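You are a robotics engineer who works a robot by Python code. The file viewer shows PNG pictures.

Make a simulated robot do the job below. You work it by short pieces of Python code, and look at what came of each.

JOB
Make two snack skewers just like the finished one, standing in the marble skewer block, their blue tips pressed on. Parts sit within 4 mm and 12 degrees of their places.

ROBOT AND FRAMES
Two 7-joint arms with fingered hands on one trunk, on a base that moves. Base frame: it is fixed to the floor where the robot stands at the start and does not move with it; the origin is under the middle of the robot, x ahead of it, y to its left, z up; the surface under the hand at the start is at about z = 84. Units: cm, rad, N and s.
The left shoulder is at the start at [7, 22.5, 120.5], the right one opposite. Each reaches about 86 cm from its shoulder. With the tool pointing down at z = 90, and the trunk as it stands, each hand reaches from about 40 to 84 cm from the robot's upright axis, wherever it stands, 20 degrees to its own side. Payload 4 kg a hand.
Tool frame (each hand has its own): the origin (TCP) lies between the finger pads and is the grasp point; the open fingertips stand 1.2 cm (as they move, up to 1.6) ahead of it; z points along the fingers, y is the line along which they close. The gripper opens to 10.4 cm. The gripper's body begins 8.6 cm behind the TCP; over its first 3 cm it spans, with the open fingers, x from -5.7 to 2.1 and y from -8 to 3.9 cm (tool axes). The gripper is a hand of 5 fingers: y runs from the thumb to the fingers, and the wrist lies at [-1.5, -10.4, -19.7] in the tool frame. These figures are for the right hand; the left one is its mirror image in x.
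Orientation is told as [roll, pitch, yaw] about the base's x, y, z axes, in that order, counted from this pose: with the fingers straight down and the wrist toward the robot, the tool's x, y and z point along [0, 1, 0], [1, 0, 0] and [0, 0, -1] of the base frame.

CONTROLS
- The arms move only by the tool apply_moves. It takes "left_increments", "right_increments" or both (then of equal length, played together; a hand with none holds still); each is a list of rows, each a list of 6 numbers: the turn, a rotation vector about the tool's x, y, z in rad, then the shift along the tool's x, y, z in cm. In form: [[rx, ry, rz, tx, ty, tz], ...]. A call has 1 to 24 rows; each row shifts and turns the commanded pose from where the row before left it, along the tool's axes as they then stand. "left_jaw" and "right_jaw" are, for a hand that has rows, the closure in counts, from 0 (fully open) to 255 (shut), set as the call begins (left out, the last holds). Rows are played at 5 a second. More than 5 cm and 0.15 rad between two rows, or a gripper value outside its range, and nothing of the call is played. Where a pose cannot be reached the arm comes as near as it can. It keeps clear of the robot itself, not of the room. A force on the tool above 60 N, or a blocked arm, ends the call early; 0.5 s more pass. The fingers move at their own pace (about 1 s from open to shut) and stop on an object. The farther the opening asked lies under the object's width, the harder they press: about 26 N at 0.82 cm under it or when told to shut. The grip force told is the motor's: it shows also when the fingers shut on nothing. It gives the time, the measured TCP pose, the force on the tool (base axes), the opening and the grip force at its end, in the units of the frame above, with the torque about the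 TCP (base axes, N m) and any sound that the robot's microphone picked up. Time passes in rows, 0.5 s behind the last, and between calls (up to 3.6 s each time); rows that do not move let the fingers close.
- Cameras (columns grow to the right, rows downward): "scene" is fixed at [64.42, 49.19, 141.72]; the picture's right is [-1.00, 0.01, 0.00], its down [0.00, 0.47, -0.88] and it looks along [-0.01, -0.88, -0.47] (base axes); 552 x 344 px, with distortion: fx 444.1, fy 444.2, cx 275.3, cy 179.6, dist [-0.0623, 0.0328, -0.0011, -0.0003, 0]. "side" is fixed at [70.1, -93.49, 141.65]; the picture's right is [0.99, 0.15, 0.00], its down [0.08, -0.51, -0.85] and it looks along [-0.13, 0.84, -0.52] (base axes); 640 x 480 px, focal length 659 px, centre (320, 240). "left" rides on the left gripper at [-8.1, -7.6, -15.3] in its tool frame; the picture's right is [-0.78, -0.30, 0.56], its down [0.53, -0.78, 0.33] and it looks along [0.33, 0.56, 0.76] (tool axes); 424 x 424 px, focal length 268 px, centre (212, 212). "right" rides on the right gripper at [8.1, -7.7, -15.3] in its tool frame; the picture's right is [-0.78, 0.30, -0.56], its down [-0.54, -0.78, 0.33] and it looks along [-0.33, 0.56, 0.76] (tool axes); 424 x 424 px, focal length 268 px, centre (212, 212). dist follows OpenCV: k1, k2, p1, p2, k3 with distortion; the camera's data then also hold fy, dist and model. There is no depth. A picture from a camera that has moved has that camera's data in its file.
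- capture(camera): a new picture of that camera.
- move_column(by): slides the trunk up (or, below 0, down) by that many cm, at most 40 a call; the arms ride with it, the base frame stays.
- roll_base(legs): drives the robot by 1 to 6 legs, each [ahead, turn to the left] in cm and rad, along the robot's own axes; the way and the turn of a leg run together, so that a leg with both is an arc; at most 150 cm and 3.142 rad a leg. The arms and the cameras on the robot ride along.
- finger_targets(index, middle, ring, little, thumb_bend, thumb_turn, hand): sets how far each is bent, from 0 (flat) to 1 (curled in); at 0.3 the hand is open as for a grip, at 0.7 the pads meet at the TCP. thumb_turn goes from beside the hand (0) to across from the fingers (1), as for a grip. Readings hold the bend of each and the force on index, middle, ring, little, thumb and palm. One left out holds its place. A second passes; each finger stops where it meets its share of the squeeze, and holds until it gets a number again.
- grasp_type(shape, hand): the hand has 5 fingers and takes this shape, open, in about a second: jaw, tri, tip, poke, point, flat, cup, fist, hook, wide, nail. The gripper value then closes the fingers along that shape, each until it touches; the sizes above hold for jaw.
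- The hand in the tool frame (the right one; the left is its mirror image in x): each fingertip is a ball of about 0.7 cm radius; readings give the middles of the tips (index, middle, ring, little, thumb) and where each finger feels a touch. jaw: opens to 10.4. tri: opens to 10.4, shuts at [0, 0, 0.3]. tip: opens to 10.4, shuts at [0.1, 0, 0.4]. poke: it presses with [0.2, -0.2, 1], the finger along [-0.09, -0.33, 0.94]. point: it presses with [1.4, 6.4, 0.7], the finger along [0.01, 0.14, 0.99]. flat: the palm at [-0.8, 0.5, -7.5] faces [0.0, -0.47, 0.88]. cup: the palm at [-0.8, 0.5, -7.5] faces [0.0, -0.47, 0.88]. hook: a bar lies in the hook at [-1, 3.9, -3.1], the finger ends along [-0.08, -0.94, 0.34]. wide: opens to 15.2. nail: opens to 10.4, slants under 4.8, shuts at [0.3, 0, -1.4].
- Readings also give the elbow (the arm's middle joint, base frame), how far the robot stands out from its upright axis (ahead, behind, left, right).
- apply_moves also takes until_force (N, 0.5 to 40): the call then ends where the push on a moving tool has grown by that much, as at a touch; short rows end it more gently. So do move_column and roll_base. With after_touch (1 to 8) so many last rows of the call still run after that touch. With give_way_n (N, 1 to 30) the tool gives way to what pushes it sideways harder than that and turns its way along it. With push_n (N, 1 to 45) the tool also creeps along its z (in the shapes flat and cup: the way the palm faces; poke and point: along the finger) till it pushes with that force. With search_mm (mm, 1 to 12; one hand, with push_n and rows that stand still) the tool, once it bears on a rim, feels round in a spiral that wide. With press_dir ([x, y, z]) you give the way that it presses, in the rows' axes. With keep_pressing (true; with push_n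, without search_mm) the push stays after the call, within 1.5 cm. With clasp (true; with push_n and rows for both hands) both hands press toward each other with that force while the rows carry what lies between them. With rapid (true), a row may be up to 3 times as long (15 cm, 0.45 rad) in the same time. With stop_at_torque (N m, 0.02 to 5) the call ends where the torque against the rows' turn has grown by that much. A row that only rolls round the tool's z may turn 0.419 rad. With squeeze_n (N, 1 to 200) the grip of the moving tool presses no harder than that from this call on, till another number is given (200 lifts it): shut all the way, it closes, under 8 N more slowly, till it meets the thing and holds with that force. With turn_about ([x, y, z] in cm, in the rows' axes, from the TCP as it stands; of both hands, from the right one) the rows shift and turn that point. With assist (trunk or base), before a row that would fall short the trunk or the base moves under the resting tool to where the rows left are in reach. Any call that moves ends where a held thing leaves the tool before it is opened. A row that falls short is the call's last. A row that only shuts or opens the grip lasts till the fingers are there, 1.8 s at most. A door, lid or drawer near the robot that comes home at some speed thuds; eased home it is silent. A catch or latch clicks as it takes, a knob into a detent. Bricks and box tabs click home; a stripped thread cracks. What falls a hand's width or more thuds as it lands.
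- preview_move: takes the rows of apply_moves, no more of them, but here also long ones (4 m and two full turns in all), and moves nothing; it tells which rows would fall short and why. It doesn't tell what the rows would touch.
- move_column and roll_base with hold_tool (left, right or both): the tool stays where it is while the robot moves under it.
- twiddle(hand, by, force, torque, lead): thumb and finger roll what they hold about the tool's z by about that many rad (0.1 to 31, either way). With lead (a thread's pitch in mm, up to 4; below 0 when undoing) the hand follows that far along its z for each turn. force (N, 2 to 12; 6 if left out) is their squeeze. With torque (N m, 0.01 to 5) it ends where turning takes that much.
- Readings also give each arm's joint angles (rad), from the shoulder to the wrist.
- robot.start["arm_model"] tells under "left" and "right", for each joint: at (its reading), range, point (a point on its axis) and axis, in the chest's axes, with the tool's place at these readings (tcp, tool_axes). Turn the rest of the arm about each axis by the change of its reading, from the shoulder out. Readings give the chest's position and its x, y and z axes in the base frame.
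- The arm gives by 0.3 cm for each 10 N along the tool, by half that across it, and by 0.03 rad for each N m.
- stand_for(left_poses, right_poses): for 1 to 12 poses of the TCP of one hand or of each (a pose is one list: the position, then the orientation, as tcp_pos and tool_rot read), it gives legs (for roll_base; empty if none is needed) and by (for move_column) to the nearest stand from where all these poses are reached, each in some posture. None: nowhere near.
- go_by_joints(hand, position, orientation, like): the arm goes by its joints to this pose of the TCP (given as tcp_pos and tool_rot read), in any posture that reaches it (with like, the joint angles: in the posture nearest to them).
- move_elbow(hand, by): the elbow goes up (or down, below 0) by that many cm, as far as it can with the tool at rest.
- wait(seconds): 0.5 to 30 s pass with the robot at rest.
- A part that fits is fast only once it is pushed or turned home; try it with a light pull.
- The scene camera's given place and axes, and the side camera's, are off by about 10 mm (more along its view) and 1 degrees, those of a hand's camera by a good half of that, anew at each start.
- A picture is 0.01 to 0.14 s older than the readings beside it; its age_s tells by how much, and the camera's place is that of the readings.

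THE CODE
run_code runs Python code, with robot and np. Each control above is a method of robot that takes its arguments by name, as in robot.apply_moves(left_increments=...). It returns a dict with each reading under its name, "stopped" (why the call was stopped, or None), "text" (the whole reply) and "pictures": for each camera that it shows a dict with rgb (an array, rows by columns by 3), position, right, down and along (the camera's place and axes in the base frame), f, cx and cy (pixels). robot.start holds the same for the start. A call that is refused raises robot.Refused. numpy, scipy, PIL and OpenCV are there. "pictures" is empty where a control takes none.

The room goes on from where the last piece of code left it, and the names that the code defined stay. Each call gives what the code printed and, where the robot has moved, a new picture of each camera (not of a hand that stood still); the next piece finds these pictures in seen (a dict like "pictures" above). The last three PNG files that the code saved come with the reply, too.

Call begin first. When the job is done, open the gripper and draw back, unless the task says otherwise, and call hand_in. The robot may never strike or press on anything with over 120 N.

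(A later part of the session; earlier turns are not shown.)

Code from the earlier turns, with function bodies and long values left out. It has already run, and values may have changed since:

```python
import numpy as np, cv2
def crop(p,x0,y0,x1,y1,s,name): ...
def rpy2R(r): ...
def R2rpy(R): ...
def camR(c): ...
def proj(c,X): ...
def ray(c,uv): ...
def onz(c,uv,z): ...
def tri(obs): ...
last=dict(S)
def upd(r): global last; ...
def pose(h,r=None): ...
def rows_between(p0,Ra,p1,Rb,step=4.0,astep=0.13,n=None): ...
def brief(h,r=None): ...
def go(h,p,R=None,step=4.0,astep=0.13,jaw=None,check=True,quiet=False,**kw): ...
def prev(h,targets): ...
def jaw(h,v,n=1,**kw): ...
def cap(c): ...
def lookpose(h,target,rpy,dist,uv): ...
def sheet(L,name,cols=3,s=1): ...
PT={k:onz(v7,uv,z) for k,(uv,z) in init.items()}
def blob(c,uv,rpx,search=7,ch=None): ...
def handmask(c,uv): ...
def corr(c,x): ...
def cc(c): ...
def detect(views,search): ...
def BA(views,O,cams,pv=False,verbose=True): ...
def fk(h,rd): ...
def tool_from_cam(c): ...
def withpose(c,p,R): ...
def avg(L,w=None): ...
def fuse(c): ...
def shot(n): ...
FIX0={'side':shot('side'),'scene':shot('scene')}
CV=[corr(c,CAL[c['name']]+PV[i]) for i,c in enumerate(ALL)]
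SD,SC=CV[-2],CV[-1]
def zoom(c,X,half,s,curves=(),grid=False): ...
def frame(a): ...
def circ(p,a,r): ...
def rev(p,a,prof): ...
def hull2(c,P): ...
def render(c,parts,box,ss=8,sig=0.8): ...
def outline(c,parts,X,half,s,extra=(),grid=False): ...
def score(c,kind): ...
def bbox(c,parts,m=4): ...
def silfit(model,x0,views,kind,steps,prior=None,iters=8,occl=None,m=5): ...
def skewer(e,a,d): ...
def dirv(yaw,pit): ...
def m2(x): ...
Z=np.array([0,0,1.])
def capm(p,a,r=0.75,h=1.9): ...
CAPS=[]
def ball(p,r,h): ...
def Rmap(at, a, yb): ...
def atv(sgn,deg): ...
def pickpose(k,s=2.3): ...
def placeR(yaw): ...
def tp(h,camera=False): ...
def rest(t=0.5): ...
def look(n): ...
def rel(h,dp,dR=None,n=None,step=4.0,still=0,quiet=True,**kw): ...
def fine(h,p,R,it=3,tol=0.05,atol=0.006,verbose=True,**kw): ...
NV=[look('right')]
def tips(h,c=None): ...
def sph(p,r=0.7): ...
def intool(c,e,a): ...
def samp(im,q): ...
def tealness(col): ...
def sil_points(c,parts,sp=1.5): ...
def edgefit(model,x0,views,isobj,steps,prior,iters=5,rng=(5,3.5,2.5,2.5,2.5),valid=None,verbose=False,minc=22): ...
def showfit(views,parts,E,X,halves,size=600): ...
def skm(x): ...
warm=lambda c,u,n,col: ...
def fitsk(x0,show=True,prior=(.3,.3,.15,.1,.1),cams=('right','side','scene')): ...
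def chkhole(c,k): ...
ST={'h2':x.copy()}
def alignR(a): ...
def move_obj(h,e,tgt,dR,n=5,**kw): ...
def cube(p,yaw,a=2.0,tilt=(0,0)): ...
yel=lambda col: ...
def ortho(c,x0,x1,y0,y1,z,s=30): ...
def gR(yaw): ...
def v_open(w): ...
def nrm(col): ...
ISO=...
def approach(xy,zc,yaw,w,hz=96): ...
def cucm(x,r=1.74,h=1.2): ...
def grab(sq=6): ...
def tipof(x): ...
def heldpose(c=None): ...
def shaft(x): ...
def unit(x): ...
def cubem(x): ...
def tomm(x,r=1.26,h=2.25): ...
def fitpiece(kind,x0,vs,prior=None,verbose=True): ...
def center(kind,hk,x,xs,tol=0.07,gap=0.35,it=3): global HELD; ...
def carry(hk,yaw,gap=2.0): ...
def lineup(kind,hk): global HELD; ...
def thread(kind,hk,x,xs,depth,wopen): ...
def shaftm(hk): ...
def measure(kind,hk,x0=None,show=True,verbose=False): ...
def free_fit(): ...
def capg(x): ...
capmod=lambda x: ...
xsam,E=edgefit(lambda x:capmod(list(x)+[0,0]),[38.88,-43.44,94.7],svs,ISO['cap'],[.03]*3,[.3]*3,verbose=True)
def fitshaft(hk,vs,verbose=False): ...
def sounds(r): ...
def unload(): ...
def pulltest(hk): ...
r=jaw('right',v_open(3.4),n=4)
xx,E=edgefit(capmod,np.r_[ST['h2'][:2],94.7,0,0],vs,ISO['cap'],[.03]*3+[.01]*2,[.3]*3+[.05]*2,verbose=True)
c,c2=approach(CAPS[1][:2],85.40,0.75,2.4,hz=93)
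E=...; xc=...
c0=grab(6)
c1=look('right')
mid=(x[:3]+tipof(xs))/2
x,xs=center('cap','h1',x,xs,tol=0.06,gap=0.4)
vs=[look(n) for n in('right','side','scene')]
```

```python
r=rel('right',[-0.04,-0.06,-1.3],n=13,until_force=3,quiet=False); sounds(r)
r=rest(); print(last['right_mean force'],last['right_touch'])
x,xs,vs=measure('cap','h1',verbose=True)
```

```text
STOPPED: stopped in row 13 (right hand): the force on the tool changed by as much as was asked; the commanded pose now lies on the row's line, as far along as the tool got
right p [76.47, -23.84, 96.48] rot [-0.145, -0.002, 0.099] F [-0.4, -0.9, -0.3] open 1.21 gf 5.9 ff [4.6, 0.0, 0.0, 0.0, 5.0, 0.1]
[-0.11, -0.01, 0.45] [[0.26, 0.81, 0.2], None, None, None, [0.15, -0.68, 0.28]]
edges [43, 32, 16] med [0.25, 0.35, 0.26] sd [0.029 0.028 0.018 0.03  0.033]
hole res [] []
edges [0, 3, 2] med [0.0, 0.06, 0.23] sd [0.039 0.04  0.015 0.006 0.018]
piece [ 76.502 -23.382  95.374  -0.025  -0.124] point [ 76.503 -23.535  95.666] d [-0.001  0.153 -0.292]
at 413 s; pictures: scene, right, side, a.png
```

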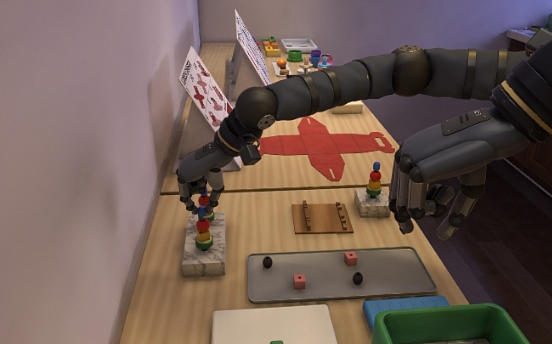

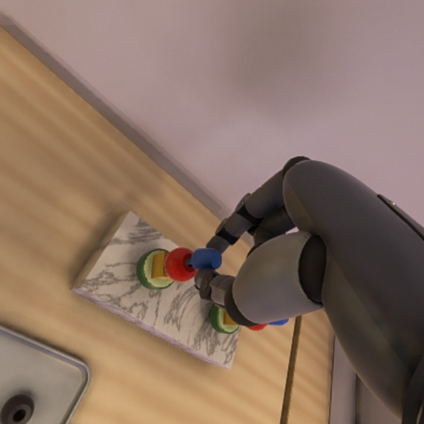

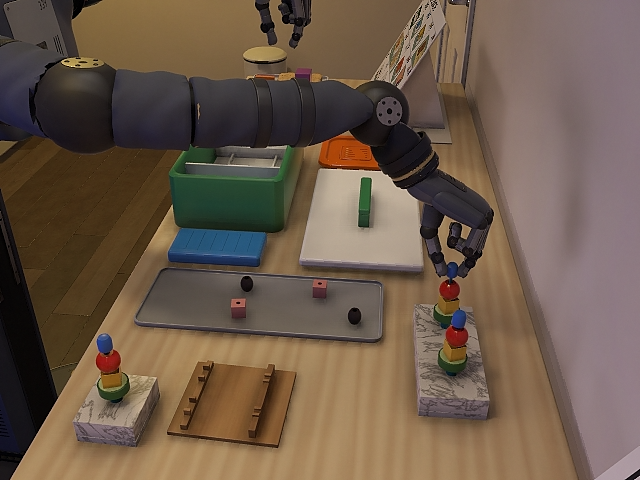

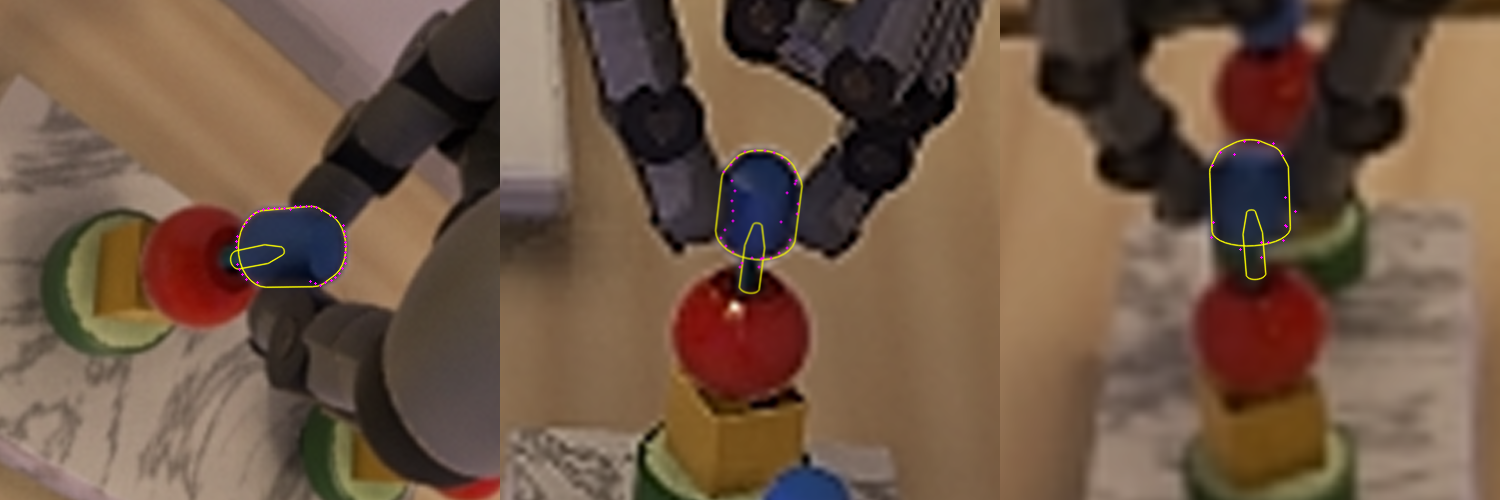

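```python
x2,E=edgefit(capmod,x,vs,ISO['cap'],[.03]*3+[.01]*2,[.3]*3+[.3]*2,verbose=True); print('cap',x2)
xt,E2=edgefit(lambda x:tomm(list(x)+[0,0],1.29,2.25),[76.58,-23.6,91.85],vs,ISO['tom'],[.03]*3,[.3,.3,.05],verbose=True); print('tom',xt)
F=tips('right',vs[0]); print(F[[0,4]]); p,R=vs[0]['tp'],vs[0]['tR']; print(R.T@(x2[:3]+unit(x2)*0.9-p))
sheet([outline(c,capmod(x2)+tomm(list(xt)+[0,0],1.29,2.25),x2[:3],h,640/(2*h),[circ(x2[:3],unit(x2),0.2),np.array([x2[:3],x2[:3]+1.76*unit(x2)])])[:639,:639] for c,h in zip(vs[:2],(32,20))]+[zoom(c,x2[:3],h,640/(2*h))[:639,:639] for c,h in zip(vs[:2],(32,20))],'a.png',2)
```

```text
edges [45, 30, 16] med [0.3, 0.24, 0.28] sd [0.034 0.037 0.018 0.038 0.046]
cap [ 76.498 -23.346  95.395  -0.037  -0.168]
edges [56, 39, 26] med [0.28, 0.21, 0.43] sd [0.011 0.014 0.02 ]
tom [ 76.492 -23.506  91.893]
[[ 77.584 -23.624  96.003]
 [ 75.231 -23.918  96.339]]
[0.295 0.08  0.157]
at 413 s; pictures: a.png
```

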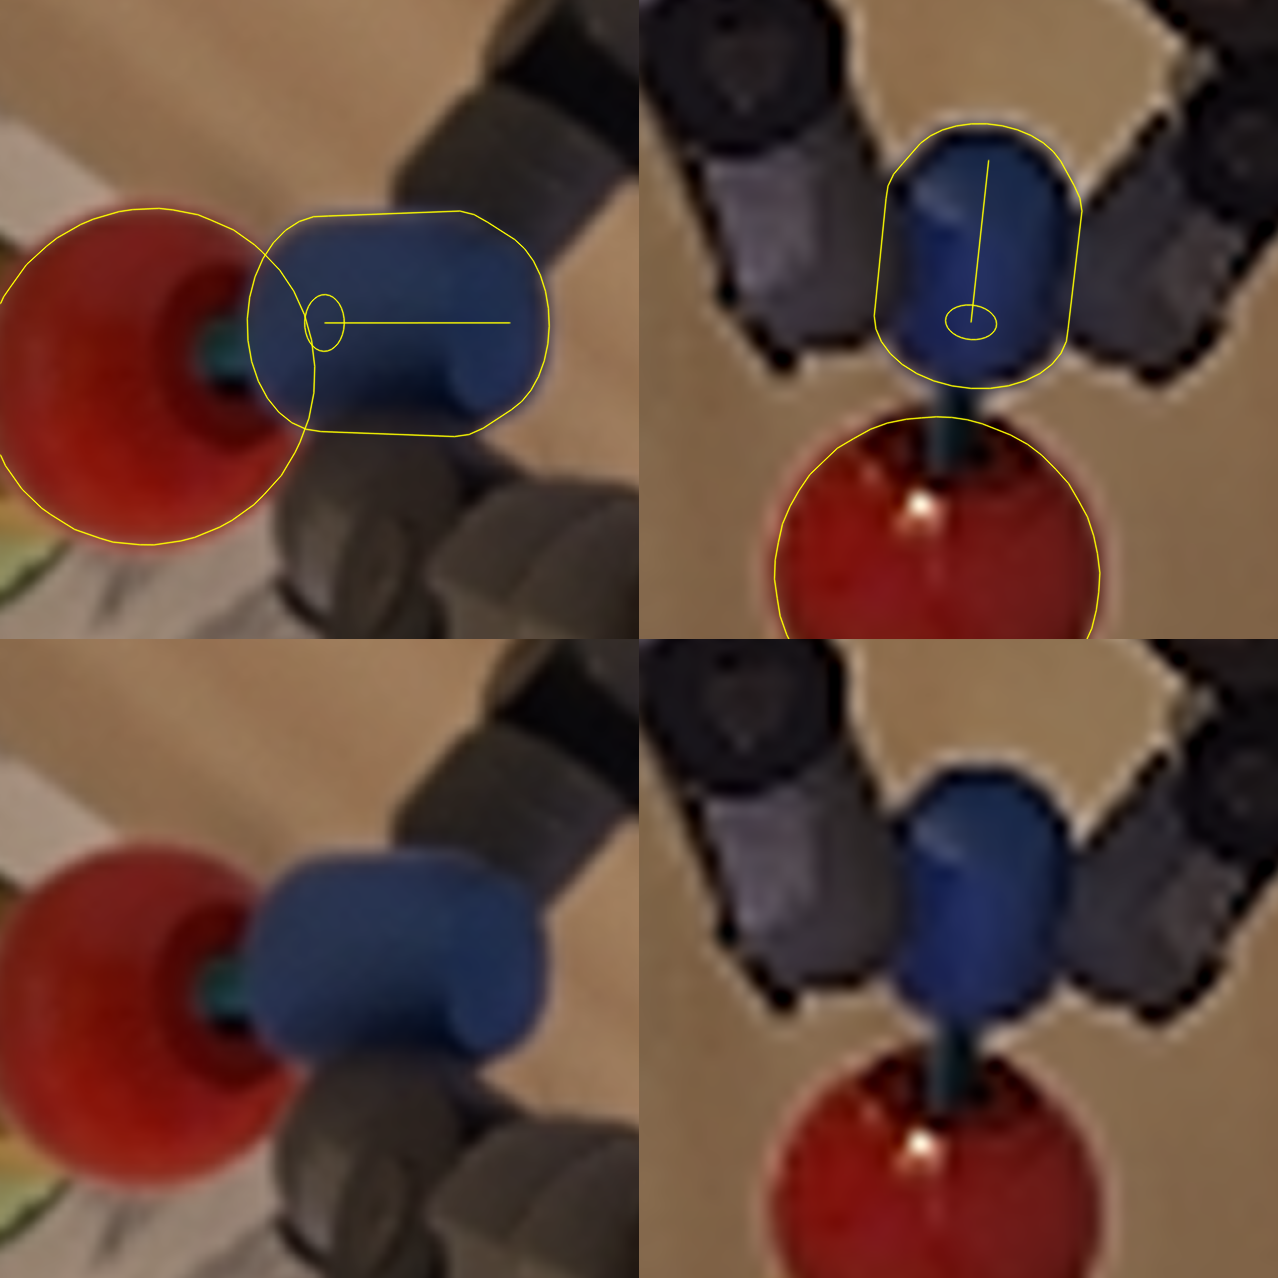

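```python
HELD=intool(vs[0],x2[:3],unit(x2))
r=rel('right',[0,0,0.9],n=6,still=3,quiet=False); print(last['right_mean force'])
x,xs,vs=measure('cap','h1',verbose=True)
x2,E=edgefit(capmod,x,vs,ISO['cap'],[.03]*3+[.01]*2,[.3]*3+[.3]*2,verbose=True); print('cap',x2)
xt,E2=edgefit(lambda x:tomm(list(x)+[0,0],1.29,2.25),[76.58,-23.6,91.85],vs,ISO['tom'],[.03]*3,[.3,.3,.3],verbose=True); print('tom',xt)
```

```text
right p [76.52, -23.81, 97.33] rot [-0.145, -0.002, 0.099] F [-0.1, 0.1, -0.1] open 1.21 gf 6.0 ff [4.6, 0.1, 0.0, 0.1, 4.8, 0.0]
[0.28, 0.0, -0.36]
edges [38, 32, 21] med [0.17, 0.3, 0.4] sd [0.029 0.029 0.018 0.032 0.032]
hole res [] []
edges [0, 3, 1] med [0.0, 0.73, 1.3] sd [0.039 0.04  0.015 0.007 0.018]
piece [ 76.666 -23.393  96.254  -0.051  -0.109] point [ 76.578 -23.514  95.667] d [0.088 0.121 0.588]
edges [35, 31, 21] med [0.16, 0.39, 0.36] sd [0.033 0.035 0.018 0.038 0.041]
cap [ 76.658 -23.405  96.262  -0.059  -0.082]
edges [57, 41, 28] med [0.4, 0.27, 0.29] sd [0.012 0.015 0.022]
tom [ 76.626 -23.524  92.695]
at 414 s; pictures: scene, right, side, a.png
```

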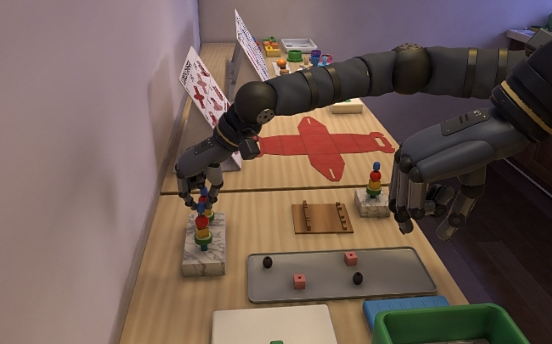

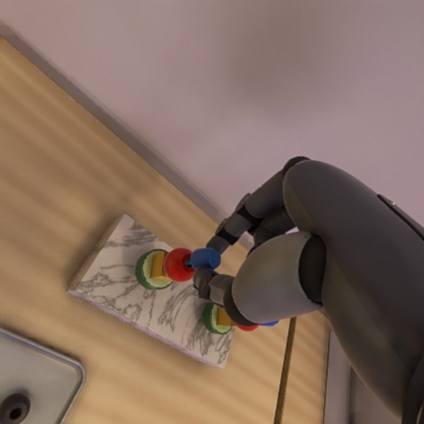

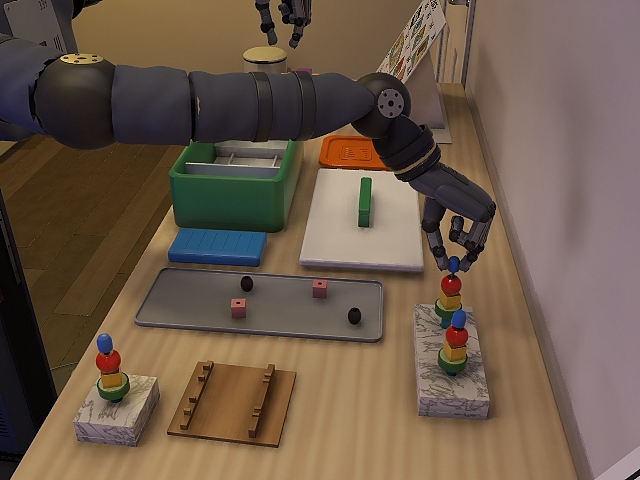

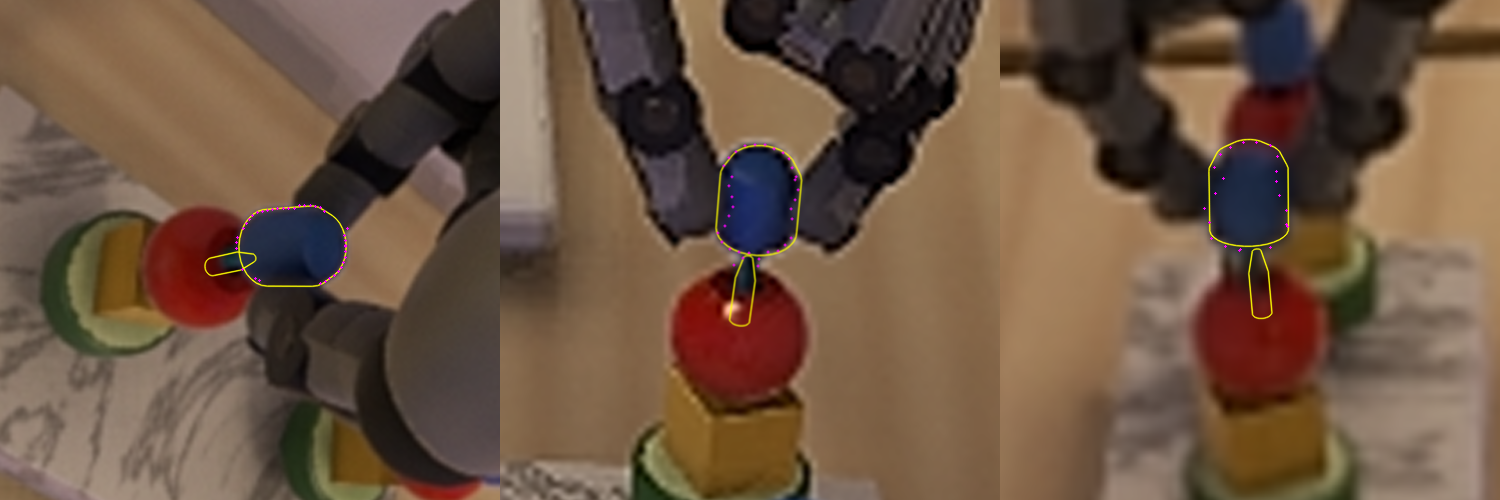

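```python
r=rel('right',[-0.03,0,-0.95],n=10,until_force=1.5,quiet=False); rest(); print(last['right_mean force'])
vs=[look(n) for n in('right','side','scene')]
xt,E2=edgefit(lambda x:tomm(list(x)+[0,0],1.29,2.25),[76.55,-23.55,91.9],vs,ISO['tom'],[.03]*3,[.3,.3,.3],verbose=True); print('tom',xt)
assert xt[2]<92.05
r=jaw('right',v_open(2.5),n=4); brief('right'); rest()
vs=[look(n) for n in('right','side','scene')]
x2,E=edgefit(capmod,[76.55,-23.45,95.38,-0.03,-0.1],vs,ISO['cap'],[.03]*3+[.01]*2,[.3]*3+[.3]*2,verbose=True); print('cap',x2)
xt,E2=edgefit(lambda x:tomm(list(x)+[0,0],1.29,2.25),[76.55,-23.55,91.9],vs,ISO['tom'],[.03]*3,[.3,.3,.3],verbose=True); print('tom',xt)
F=tips('right',vs[0]); print(F[[0,4]]); p,R=vs[0]['tp'],vs[0]['tR']; print('cap mid in tool',R.T@(x2[:3]+unit(x2)*0.85-p),last['right_fingertips'])
sheet([outline(c,capmod(x2)+[sph(F[0]),sph(F[4])],x2[:3],h,500/(2*h))[:499,:499] for c,h in zip(vs,(45,28,16))],'a.png',3)
```

```text
STOPPED: stopped in row 10 (right hand): the force on the tool changed by as much as was asked; the commanded pose now lies on the row's line, as far along as the tool got
right p [76.4, -23.84, 96.44] rot [-0.145, -0.002, 0.099] F [-0.5, 1.0, 1.7] open 1.21 gf 5.6 ff [4.4, 0.1, 0.0, 0.0, 4.7, 0.0]
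[0.02, -0.21, 0.66]
edges [55, 40, 25] med [0.3, 0.23, 0.36] sd [0.012 0.014 0.022]
tom [ 76.531 -23.508  91.873]
right p [76.41, -23.84, 96.4] rot [-0.145, -0.002, 0.099] F [-0.6, 0.5, -0.7] open 2.62 gf 0.1 ff [0.0, 0.0, 0.0, 0.0, 0.1, 0.1]
edges [52, 32, 21] med [0.15, 0.2, 0.3] sd [0.023 0.034 0.018 0.028 0.043]
cap [ 76.597 -23.721  95.411  -0.087  -0.202]
edges [58, 39, 29] med [0.38, 0.32, 0.58] sd [0.012 0.015 0.022]
tom [ 76.552 -23.748  91.824]
[[ 78.433 -23.546  96.013]
 [ 74.404 -24.063  96.167]]
cap mid in tool [-0.035  0.047  0.22 ] [[0.15, 1.98, 0.43], [-0.91, -0.31, -4.68], [-2.51, -0.68, -5.56], [-3.65, -0.78, -6.13], [0.01, -2.08, 0.28]]
at 420 s; pictures: scene, right, side, a.png
```

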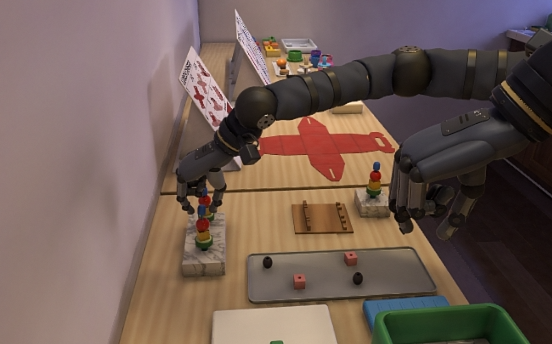

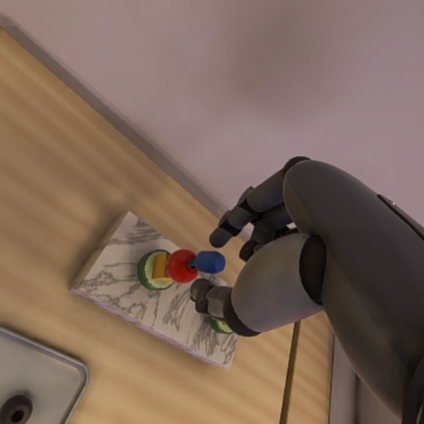

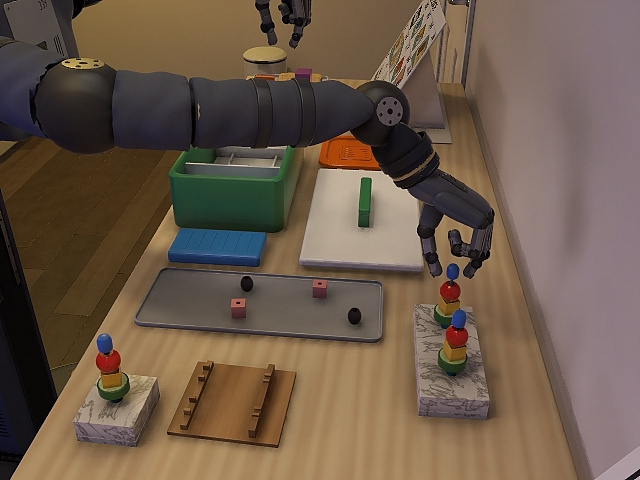

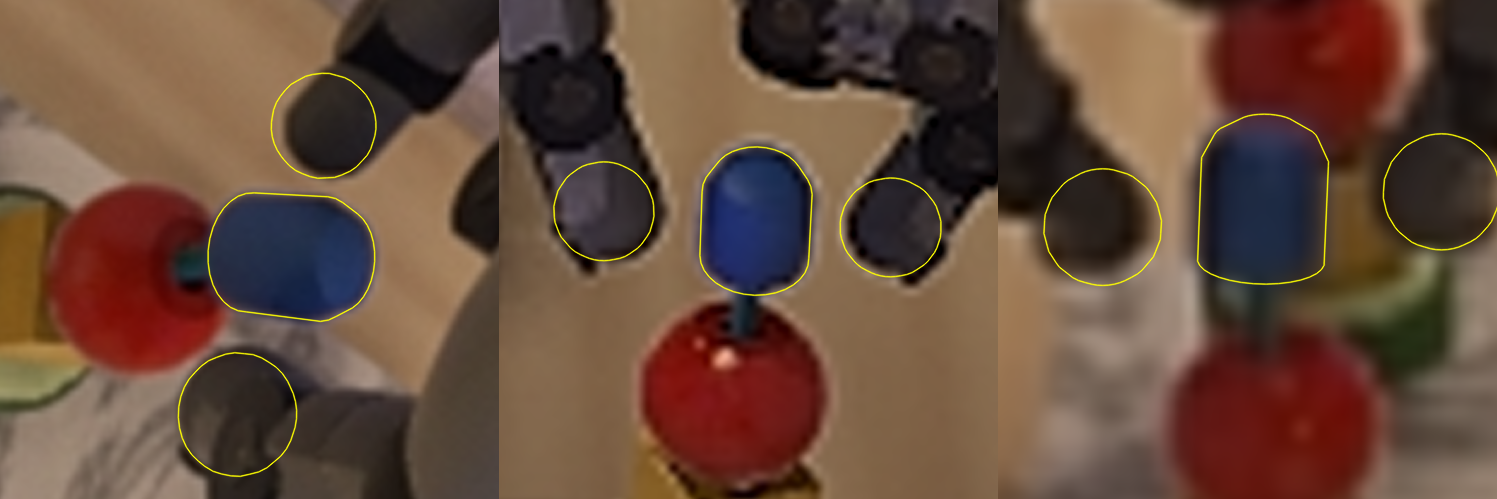

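```python
a=unit(x2); Rt=alignR(a).T@gR(0.1)
pt=x2[:3]+a*0.92-Rt@np.array([0.07,-0.03,0.35])
p0,Ra=tp('right'); rel('right',pt-p0,Rt@Ra.T,n=6,still=2); fine('right',pt,Rt,it=2,tol=0.06,atol=0.01)
vs=[look(n) for n in('right','side','scene')]
x2,E=edgefit(capmod,x2,vs,ISO['cap'],[.03]*3+[.01]*2,[.3]*3+[.3]*2,verbose=True); print('cap',x2)
F=tips('right',vs[0]); p,R=vs[0]['tp'],vs[0]['tR']; print('cap mid in tool',R.T@(x2[:3]+unit(x2)*0.92-p),R.T@unit(x2),[last['right_fingertips'][i] for i in(0,4)])
sheet([outline(c,capmod(x2)+[sph(F[0]),sph(F[4])],x2[:3],h,500/(2*h))[:499,:499] for c,h in zip(vs,(45,28,16))],'a.png',3)
```

```text
fine err [ 0.024  0.008 -0.05 ] 0.0035 it 2
edges [52, 32, 20] med [0.24, 0.13, 0.25] sd [0.024 0.027 0.018 0.028 0.035]
cap [ 76.605 -23.65   95.42   -0.066  -0.241]
cap mid in tool [0.108 0.021 0.403] [-0.204  0.017 -0.979] [[0.15, 1.98, 0.43], [0.01, -2.08, 0.28]]
at 423 s; pictures: scene, right, side, a.png
```

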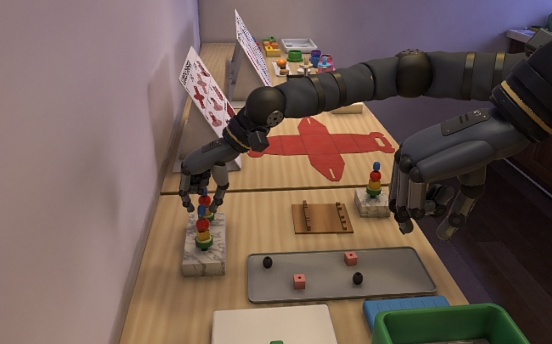

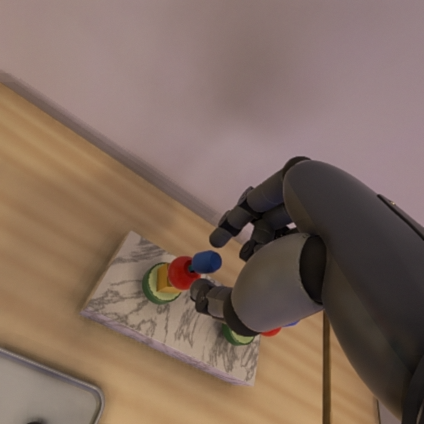

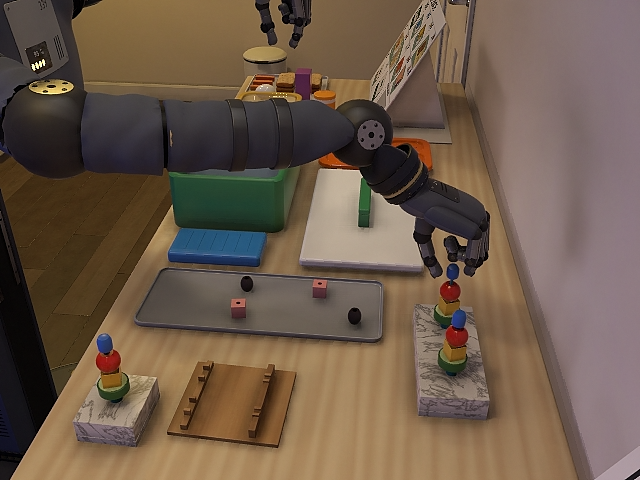

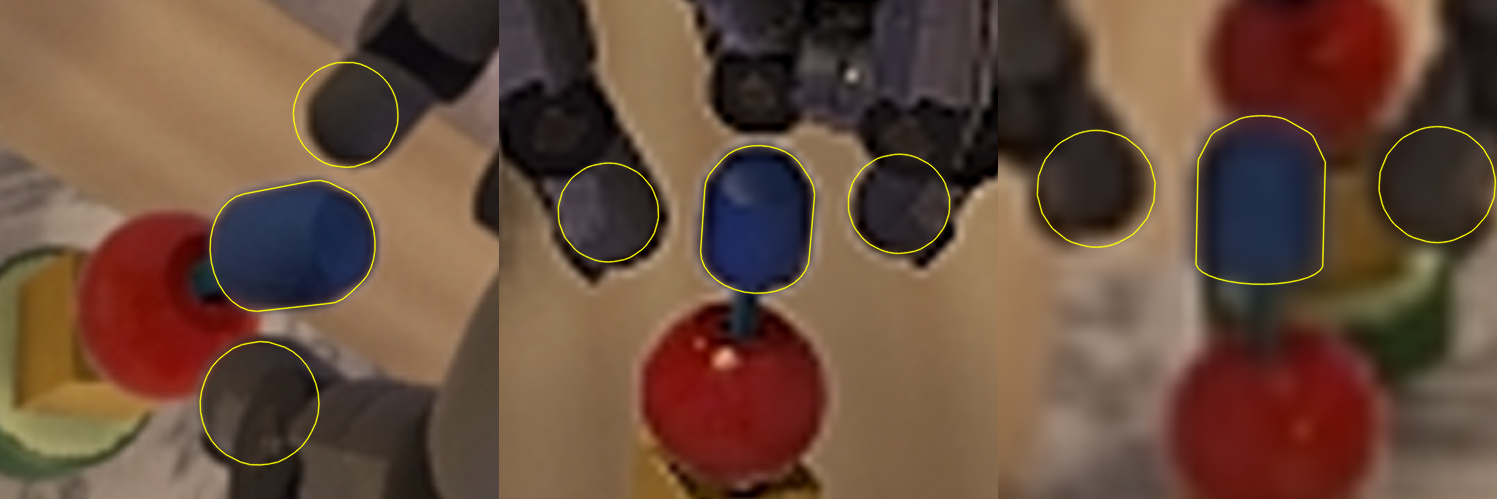

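```python
rel('right',[0.03,0.07,-0.05],still=2)
r=jaw('right',255,n=8,squeeze_n=6); brief('right')
r=jaw('right',255,n=3,squeeze_n=12); brief('right'); print(last['right_touch'])
def capfit(x0):
    vs=[look(n) for n in('right','side','scene')]
    x2,E=edgefit(capmod,x0,vs,ISO['cap'],[.03]*3+[.01]*2,[.3]*3+[.2]*2,verbose=True)
    xt,E2=edgefit(lambda x:tomm(list(x)+[0,0],1.29,2.25),[76.58,-23.62,91.85],vs,ISO['tom'],[.03]*3,[.3,.3,.1])
    p,R=vs[0]['tp'],vs[0]['tR']; print('cap',x2,'tom',xt,'in tool',R.T@(x2[:3]+unit(x2)*0.92-p),R.T@unit(x2))
    sheet([outline(c,capmod(x2),x2[:3],h,500/(2*h))[:499,:499] for c,h in zip(vs,(45,28,16))],'a.png',3)
    return x2,xt,vs
x2,xt,vs=capfit(x2)
dR=alignR(unit(x2)); piv=x2[:3]+0.1*unit(x2)
tgt=np.array([PT['h1'][0]-0.02,PT['h1'][1],piv[2]])
r=move_obj('right',piv,tgt,dR,n=10,quiet=False); print(last['right_mean force'])
x2,xt,vs=capfit(np.r_[tgt-0.1*Z,0,0])
```

```text
right p [76.56, -23.92, 96.63] rot [0.022, -0.104, 0.089] F [-0.3, 0.5, -0.8] open 1.14 gf 6.5 ff [6.0, 0.0, 0.0, 0.0, 5.9, 0.0]
right p [76.55, -23.92, 96.63] rot [0.022, -0.104, 0.089] F [0.3, -1.3, 0.1] open 1.02 gf 12.1 ff [10.9, 0.0, 0.1, 0.0, 10.8, 0.0]
[[0.07, 0.73, 0.37], None, None, None, [0.02, -0.86, 0.34]]
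edges [37, 32, 16] med [0.21, 0.38, 0.31] sd [0.032 0.03  0.019 0.04  0.039]
cap [ 76.542 -23.637  95.484  -0.032  -0.254] tom [ 76.566 -23.695  91.897] in tool [ 0.047 -0.093  0.281] [-0.22   0.048 -0.974]
right p [76.52, -23.65, 96.67] rot [-0.228, -0.054, 0.107] F [0.2, -0.1, -0.1] open 1.03 gf 12.3 ff [11.6, 0.0, 0.0, 0.0, 11.4, 0.0]
[-0.06, 0.2, 0.45]
edges [37, 33, 17] med [0.17, 0.29, 0.45] sd [0.03  0.03  0.017 0.034 0.034]
cap [ 76.547 -23.681  95.495  -0.062   0.048] tom [ 76.524 -23.71   91.821] in tool [ 0.122 -0.068  0.197] [-0.174 -0.001 -0.985]
at 429 s; pictures: scene, right, side, a.png
```

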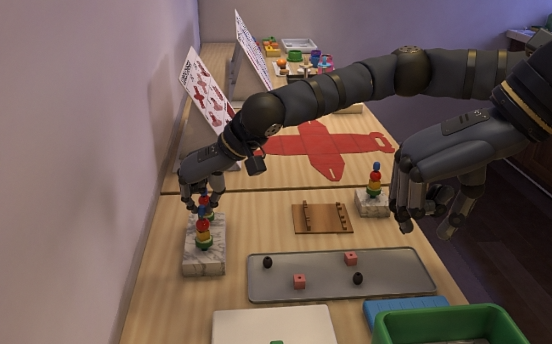

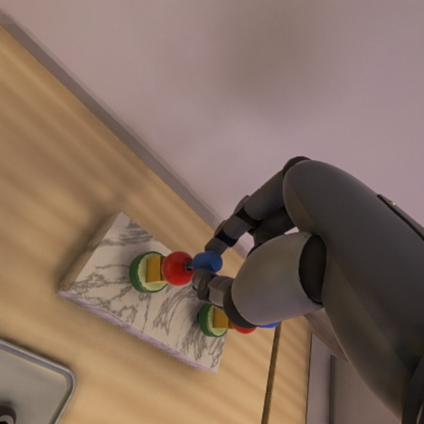

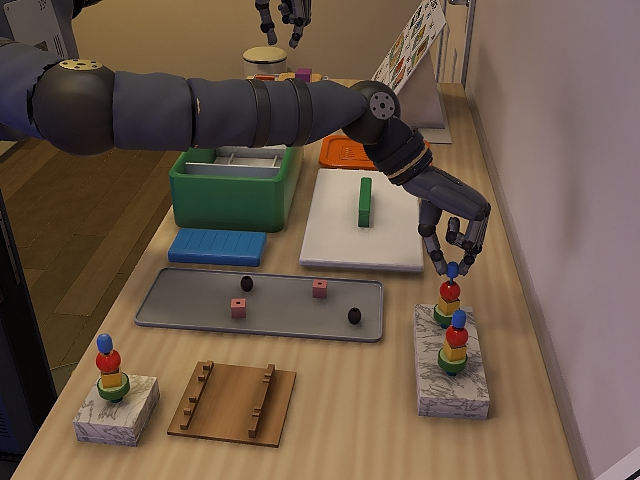

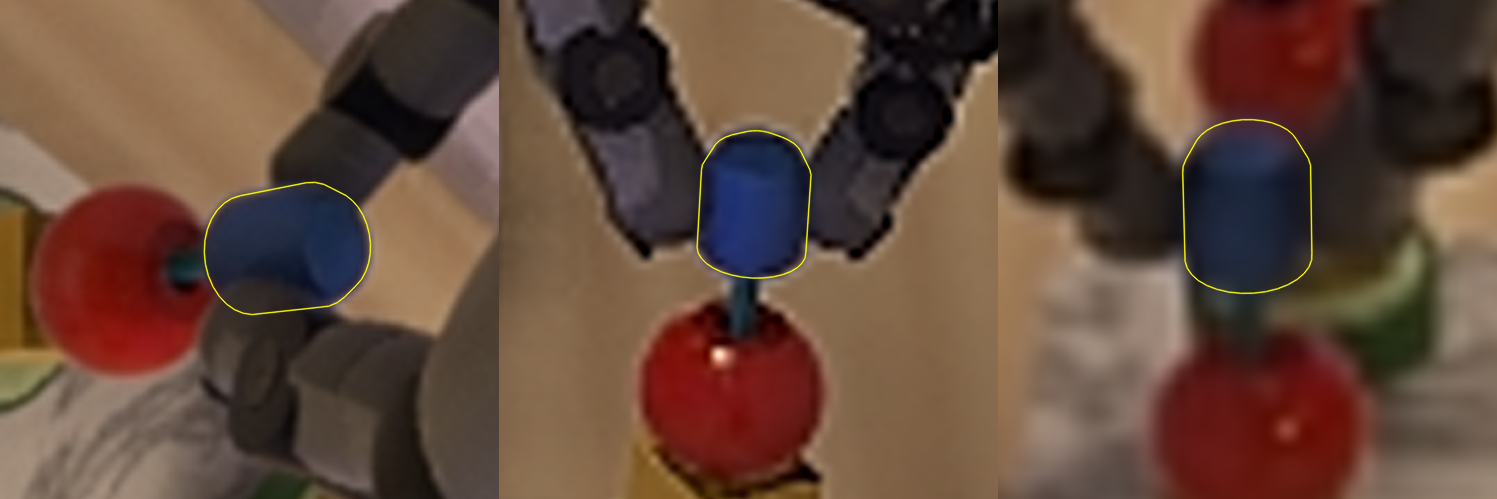

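```python
piv=x2[:3]+0.1*unit(x2)
r=move_obj('right',piv,piv+[0.02,0.03,0],alignR([-0.05,0.02,1]),n=3)
for i in range(3):
    z0=tp('right')[0][2]
    r=rel('right',[0,0,-0.42],n=7,until_force=7,still=0,quiet=False); sounds(r); rest(); print('F',last['right_mean force'])
    x2,xt,vs=capfit(np.r_[x2[:2],x2[2]+0.7*(tp('right')[0][2]-z0),x2[3:]*0.7])
    if np.hypot(*x2[3:])>0.13 or 'snap' in r['text'] or last['right_mean force'][2]>9: break
```

```text
right p [76.61, -23.62, 96.48] rot [-0.201, -0.002, 0.105] F [0.3, -0.1, 3.5] open 0.99 gf 12.0 ff [11.5, 0.1, 0.0, 0.1, 11.8, 0.1]
F [-0.1, 0.18, 3.09]
edges [36, 30, 14] med [0.23, 0.44, 0.42] sd [0.037 0.035 0.018 0.043 0.04 ]
cap [ 76.636 -23.585  95.331   0.039  -0.003] tom [ 76.578 -23.585  91.81 ] in tool [-0.001 -0.011  0.198] [-0.207  0.042 -0.978]
right p [76.57, -23.52, 96.15] rot [-0.203, -0.005, 0.109] F [-0.8, 0.5, 6.1] open 0.99 gf 12.0 ff [10.8, 0.0, 0.1, 0.0, 11.1, 0.0]
F [0.39, -0.04, 5.83]
edges [32, 30, 16] med [0.15, 0.23, 0.39] sd [0.043 0.039 0.018 0.05  0.043]
cap [ 76.553 -23.554  95.148   0.035  -0.001] tom [ 76.555 -23.607  91.786] in tool [ 0.065 -0.06   0.113] [-0.205  0.041 -0.978]
right p [76.65, -23.61, 95.62] rot [-0.203, -0.005, 0.109] F [-0.1, -0.3, 4.7] open 0.99 gf 11.9 ff [11.0, 0.1, 0.0, 0.1, 11.2, 0.0]
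['heard: snap']
F [0.25, -0.03, 5.5]
edges [35, 33, 18] med [0.18, 0.3, 0.24] sd [0.038 0.039 0.017 0.045 0.044]
cap [ 76.529 -23.496  94.686   0.064  -0.015] tom [ 76.58  -23.614  91.698] in tool [ 0.091 -0.068  0.067] [-0.222  0.068 -0.973]
at 437 s; pictures: scene, right, side, a.png
```

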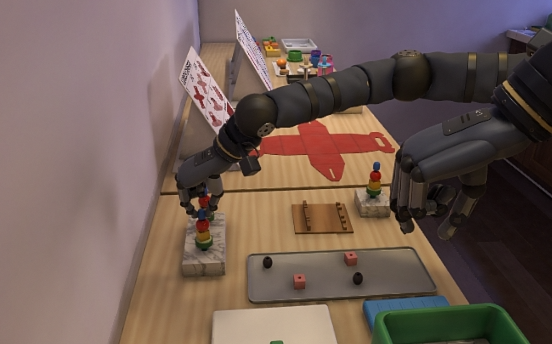

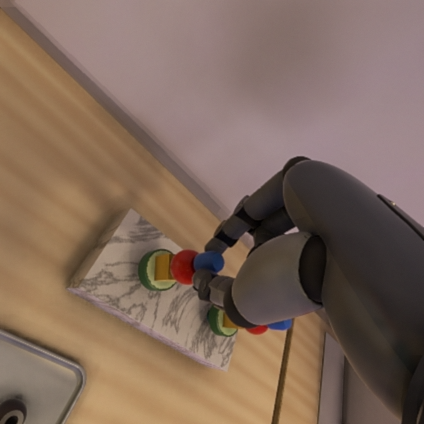

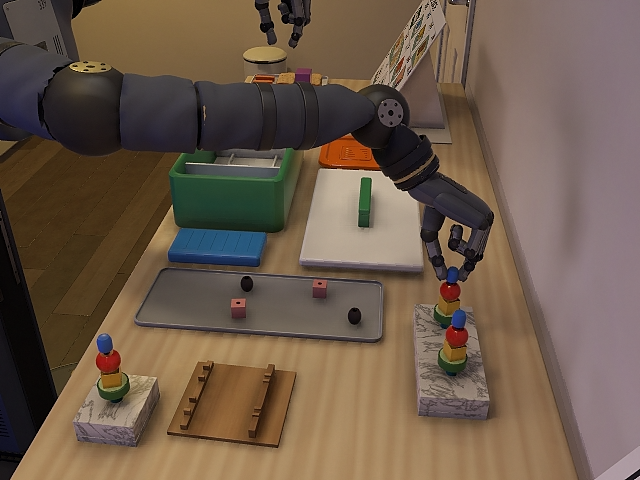

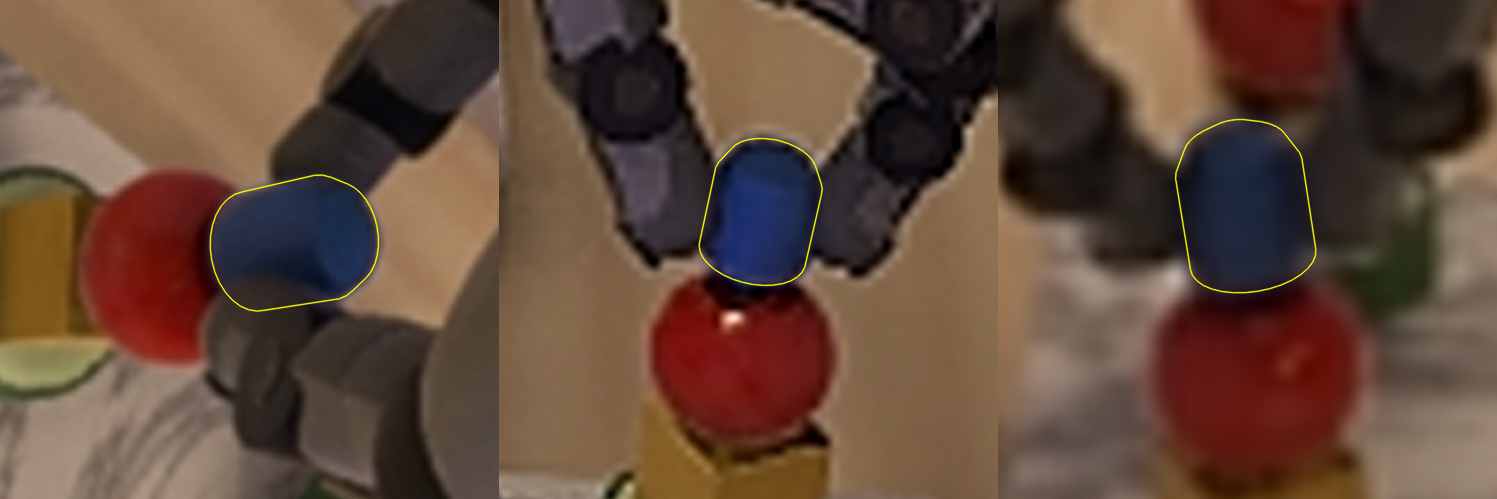

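```python
unload()
r=jaw('right',v_open(3.4),n=4); brief('right'); sounds(r)
rel('right',[0,0,5],n=5,until_force=3,quiet=False)
go('right',[66,-33,101],gR(0.1),step=2.5); rest(1)
va=look('right')
go('right',[62,-38,99.5],rpy2R([0,-0.15,0.1]),step=2.5); rest(1)
vb=look('right'); vs=[va,vb,look('side'),look('scene')]
RES={}
for hk in('h1','h2'):
    q=PT[hk][:2]
    xc_,E=edgefit(capmod,np.r_[q,94.72,0,0],vs,ISO['cap'],[.03]*3+[.01]*2,[.3]*3+[.1]*2)
    xt_,E=edgefit(lambda x:tomm(list(x)+[0,0],1.29,2.25),np.r_[q,91.85],vs,ISO['tom'],[.03]*3,[.3]*3)
    xh_,E=edgefit(cubem,np.r_[q,89.85,0,0,0.44],vs,lambda c:ISO['ch'](c)-5*np.maximum(0,(c[...,0]-c[...,1])/nrm(c)-0.25),[.03]*3+[.01]*3,[.2,.2,.3,.02,.02,.3])
    xu_,E=edgefit(lambda x:cucm(list(x)+[0,0],1.742,1.15),np.r_[q,88.7],vs,ISO['cuc'],[.03]*3,[.3]*3)
    print(hk,'hole',q,'\n cap',xc_,'\n tom',xt_,'\n cheese',xh_,'\n cuc',xu_)
xu_,E=edgefit(lambda x:cucm(list(x)+[0,0],1.742,1.15),[38.9,-43.43,88.7],[vs[2],vs[3],NV[0]],ISO['cuc'],[.03]*3,[.3]*3); print('sample cuc',xu_,'cheese 89.84 yaw .40, cap',xsam)
sheet([zoom(va,[77,-28,91.5],90,3.5),zoom(vb,[77,-28,91.5],90,3.5),zoom(vs[2],[77,-28,91.5],63,5),zoom(vs[2],[38.9,-43.4,91.5],63,5)],'a.png',2)
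```

```text
F [-0.24, -0.2, 2.98]
F [0.17, 0.36, 1.26]
F [-0.05, -0.43, 0.88]
right p [76.69, -23.73, 95.83] rot [-0.203, 0.0, 0.107] F [0.5, -0.8, 1.1] open 3.41 gf 0.2 ff [0.1, 0.1, 0.1, 0.0, 0.0, 0.0]
right p [76.53, -23.67, 100.98] rot [-0.202, -0.001, 0.106] F [-0.4, 1.3, 0.1] open 3.41 gf 0.1 ff [0.0, 0.0, 0.0, 0.0, 0.1, 0.0]
right p [66.16, -32.9, 100.72] rot [-0.17, -0.003, 0.098] F [0.5, -0.2, -0.6] open 3.41 gf 0.0 ff [0.1, 0.0, 0.0, 0.0, 0.1, 0.1]
right p [62.01, -38.18, 99.65] rot [0.0, -0.148, 0.102] F [-0.1, 0.9, 0.6] open 3.42 gf 0.1 ff [0.0, 0.0, 0.0, 0.0, 0.1, 0.0]
h1 hole [ 76.615 -23.602] 
 cap [ 76.577 -23.524  94.659  -0.007  -0.03 ] 
 tom [ 76.606 -23.626  91.727] 
 cheese [ 76.666 -23.593  89.839  -0.002   0.002   0.544] 
 cuc [ 76.592 -23.514  88.682]
h2 hole [ 77.276 -32.585] 
 cap [ 77.209 -32.492  94.663   0.001   0.005] 
 tom [ 77.292 -32.582  91.681] 
 cheese [ 77.261 -32.473  89.83   -0.005  -0.004   0.407] 
 cuc [ 77.171 -32.479  88.688]
sample cuc [ 38.923 -43.435  88.653] cheese 89.84 yaw .40, cap [ 38.89  -43.431  94.75 ]
at 449 s; pictures: scene, right, side, a.png
```

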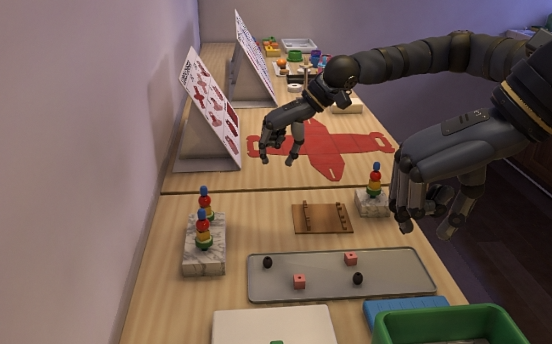

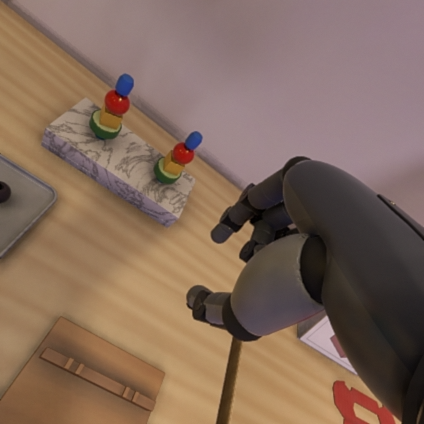

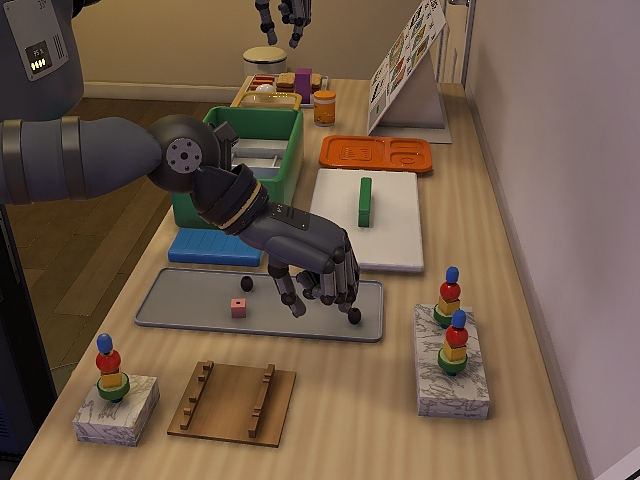

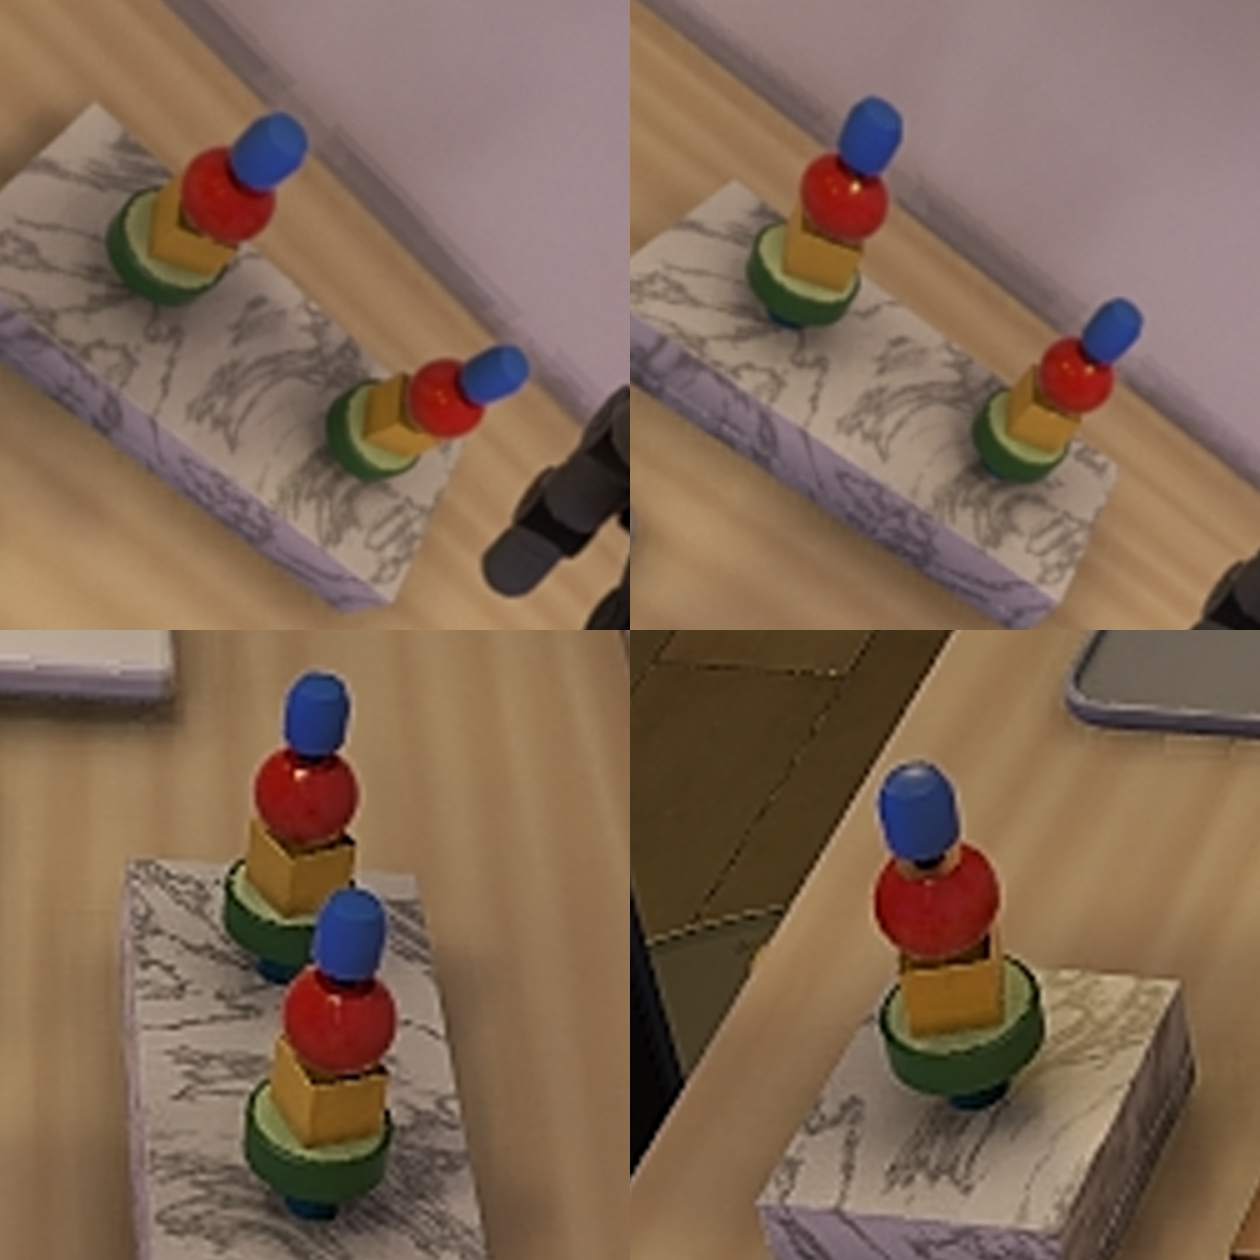

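```python
go('right',[50,-38,114],rpy2R([0,0,0.1]),step=3)
upd(robot.grasp_type(shape='jaw',hand='right')); jaw('right',0)
upd(robot.grasp_type(shape='jaw',hand='left')); jaw('left',0)
r=rest(3); sounds(r)
a=look('side')
sheet([zoom(FIX0['side'],[280,340],240,1.3),zoom(a,[280,340],240,1.3)],'a.png',2)
for k in('hamF','hamN'): print(k,chkhole(a,k))
```

```text
right p [49.87, -38.0, 114.23] rot [0.007, -0.008, 0.1] F [0.3, -0.6, -0.5] open 3.42 gf 0.0 ff [0.1, 0.0, 0.0, 0.0, 0.1, 0.1]
hamF [-0.001 -0.005  0.   ]
hamN [-0.011 -0.022  0.   ]
at 458 s; pictures: scene, right, left, side, a.png
```

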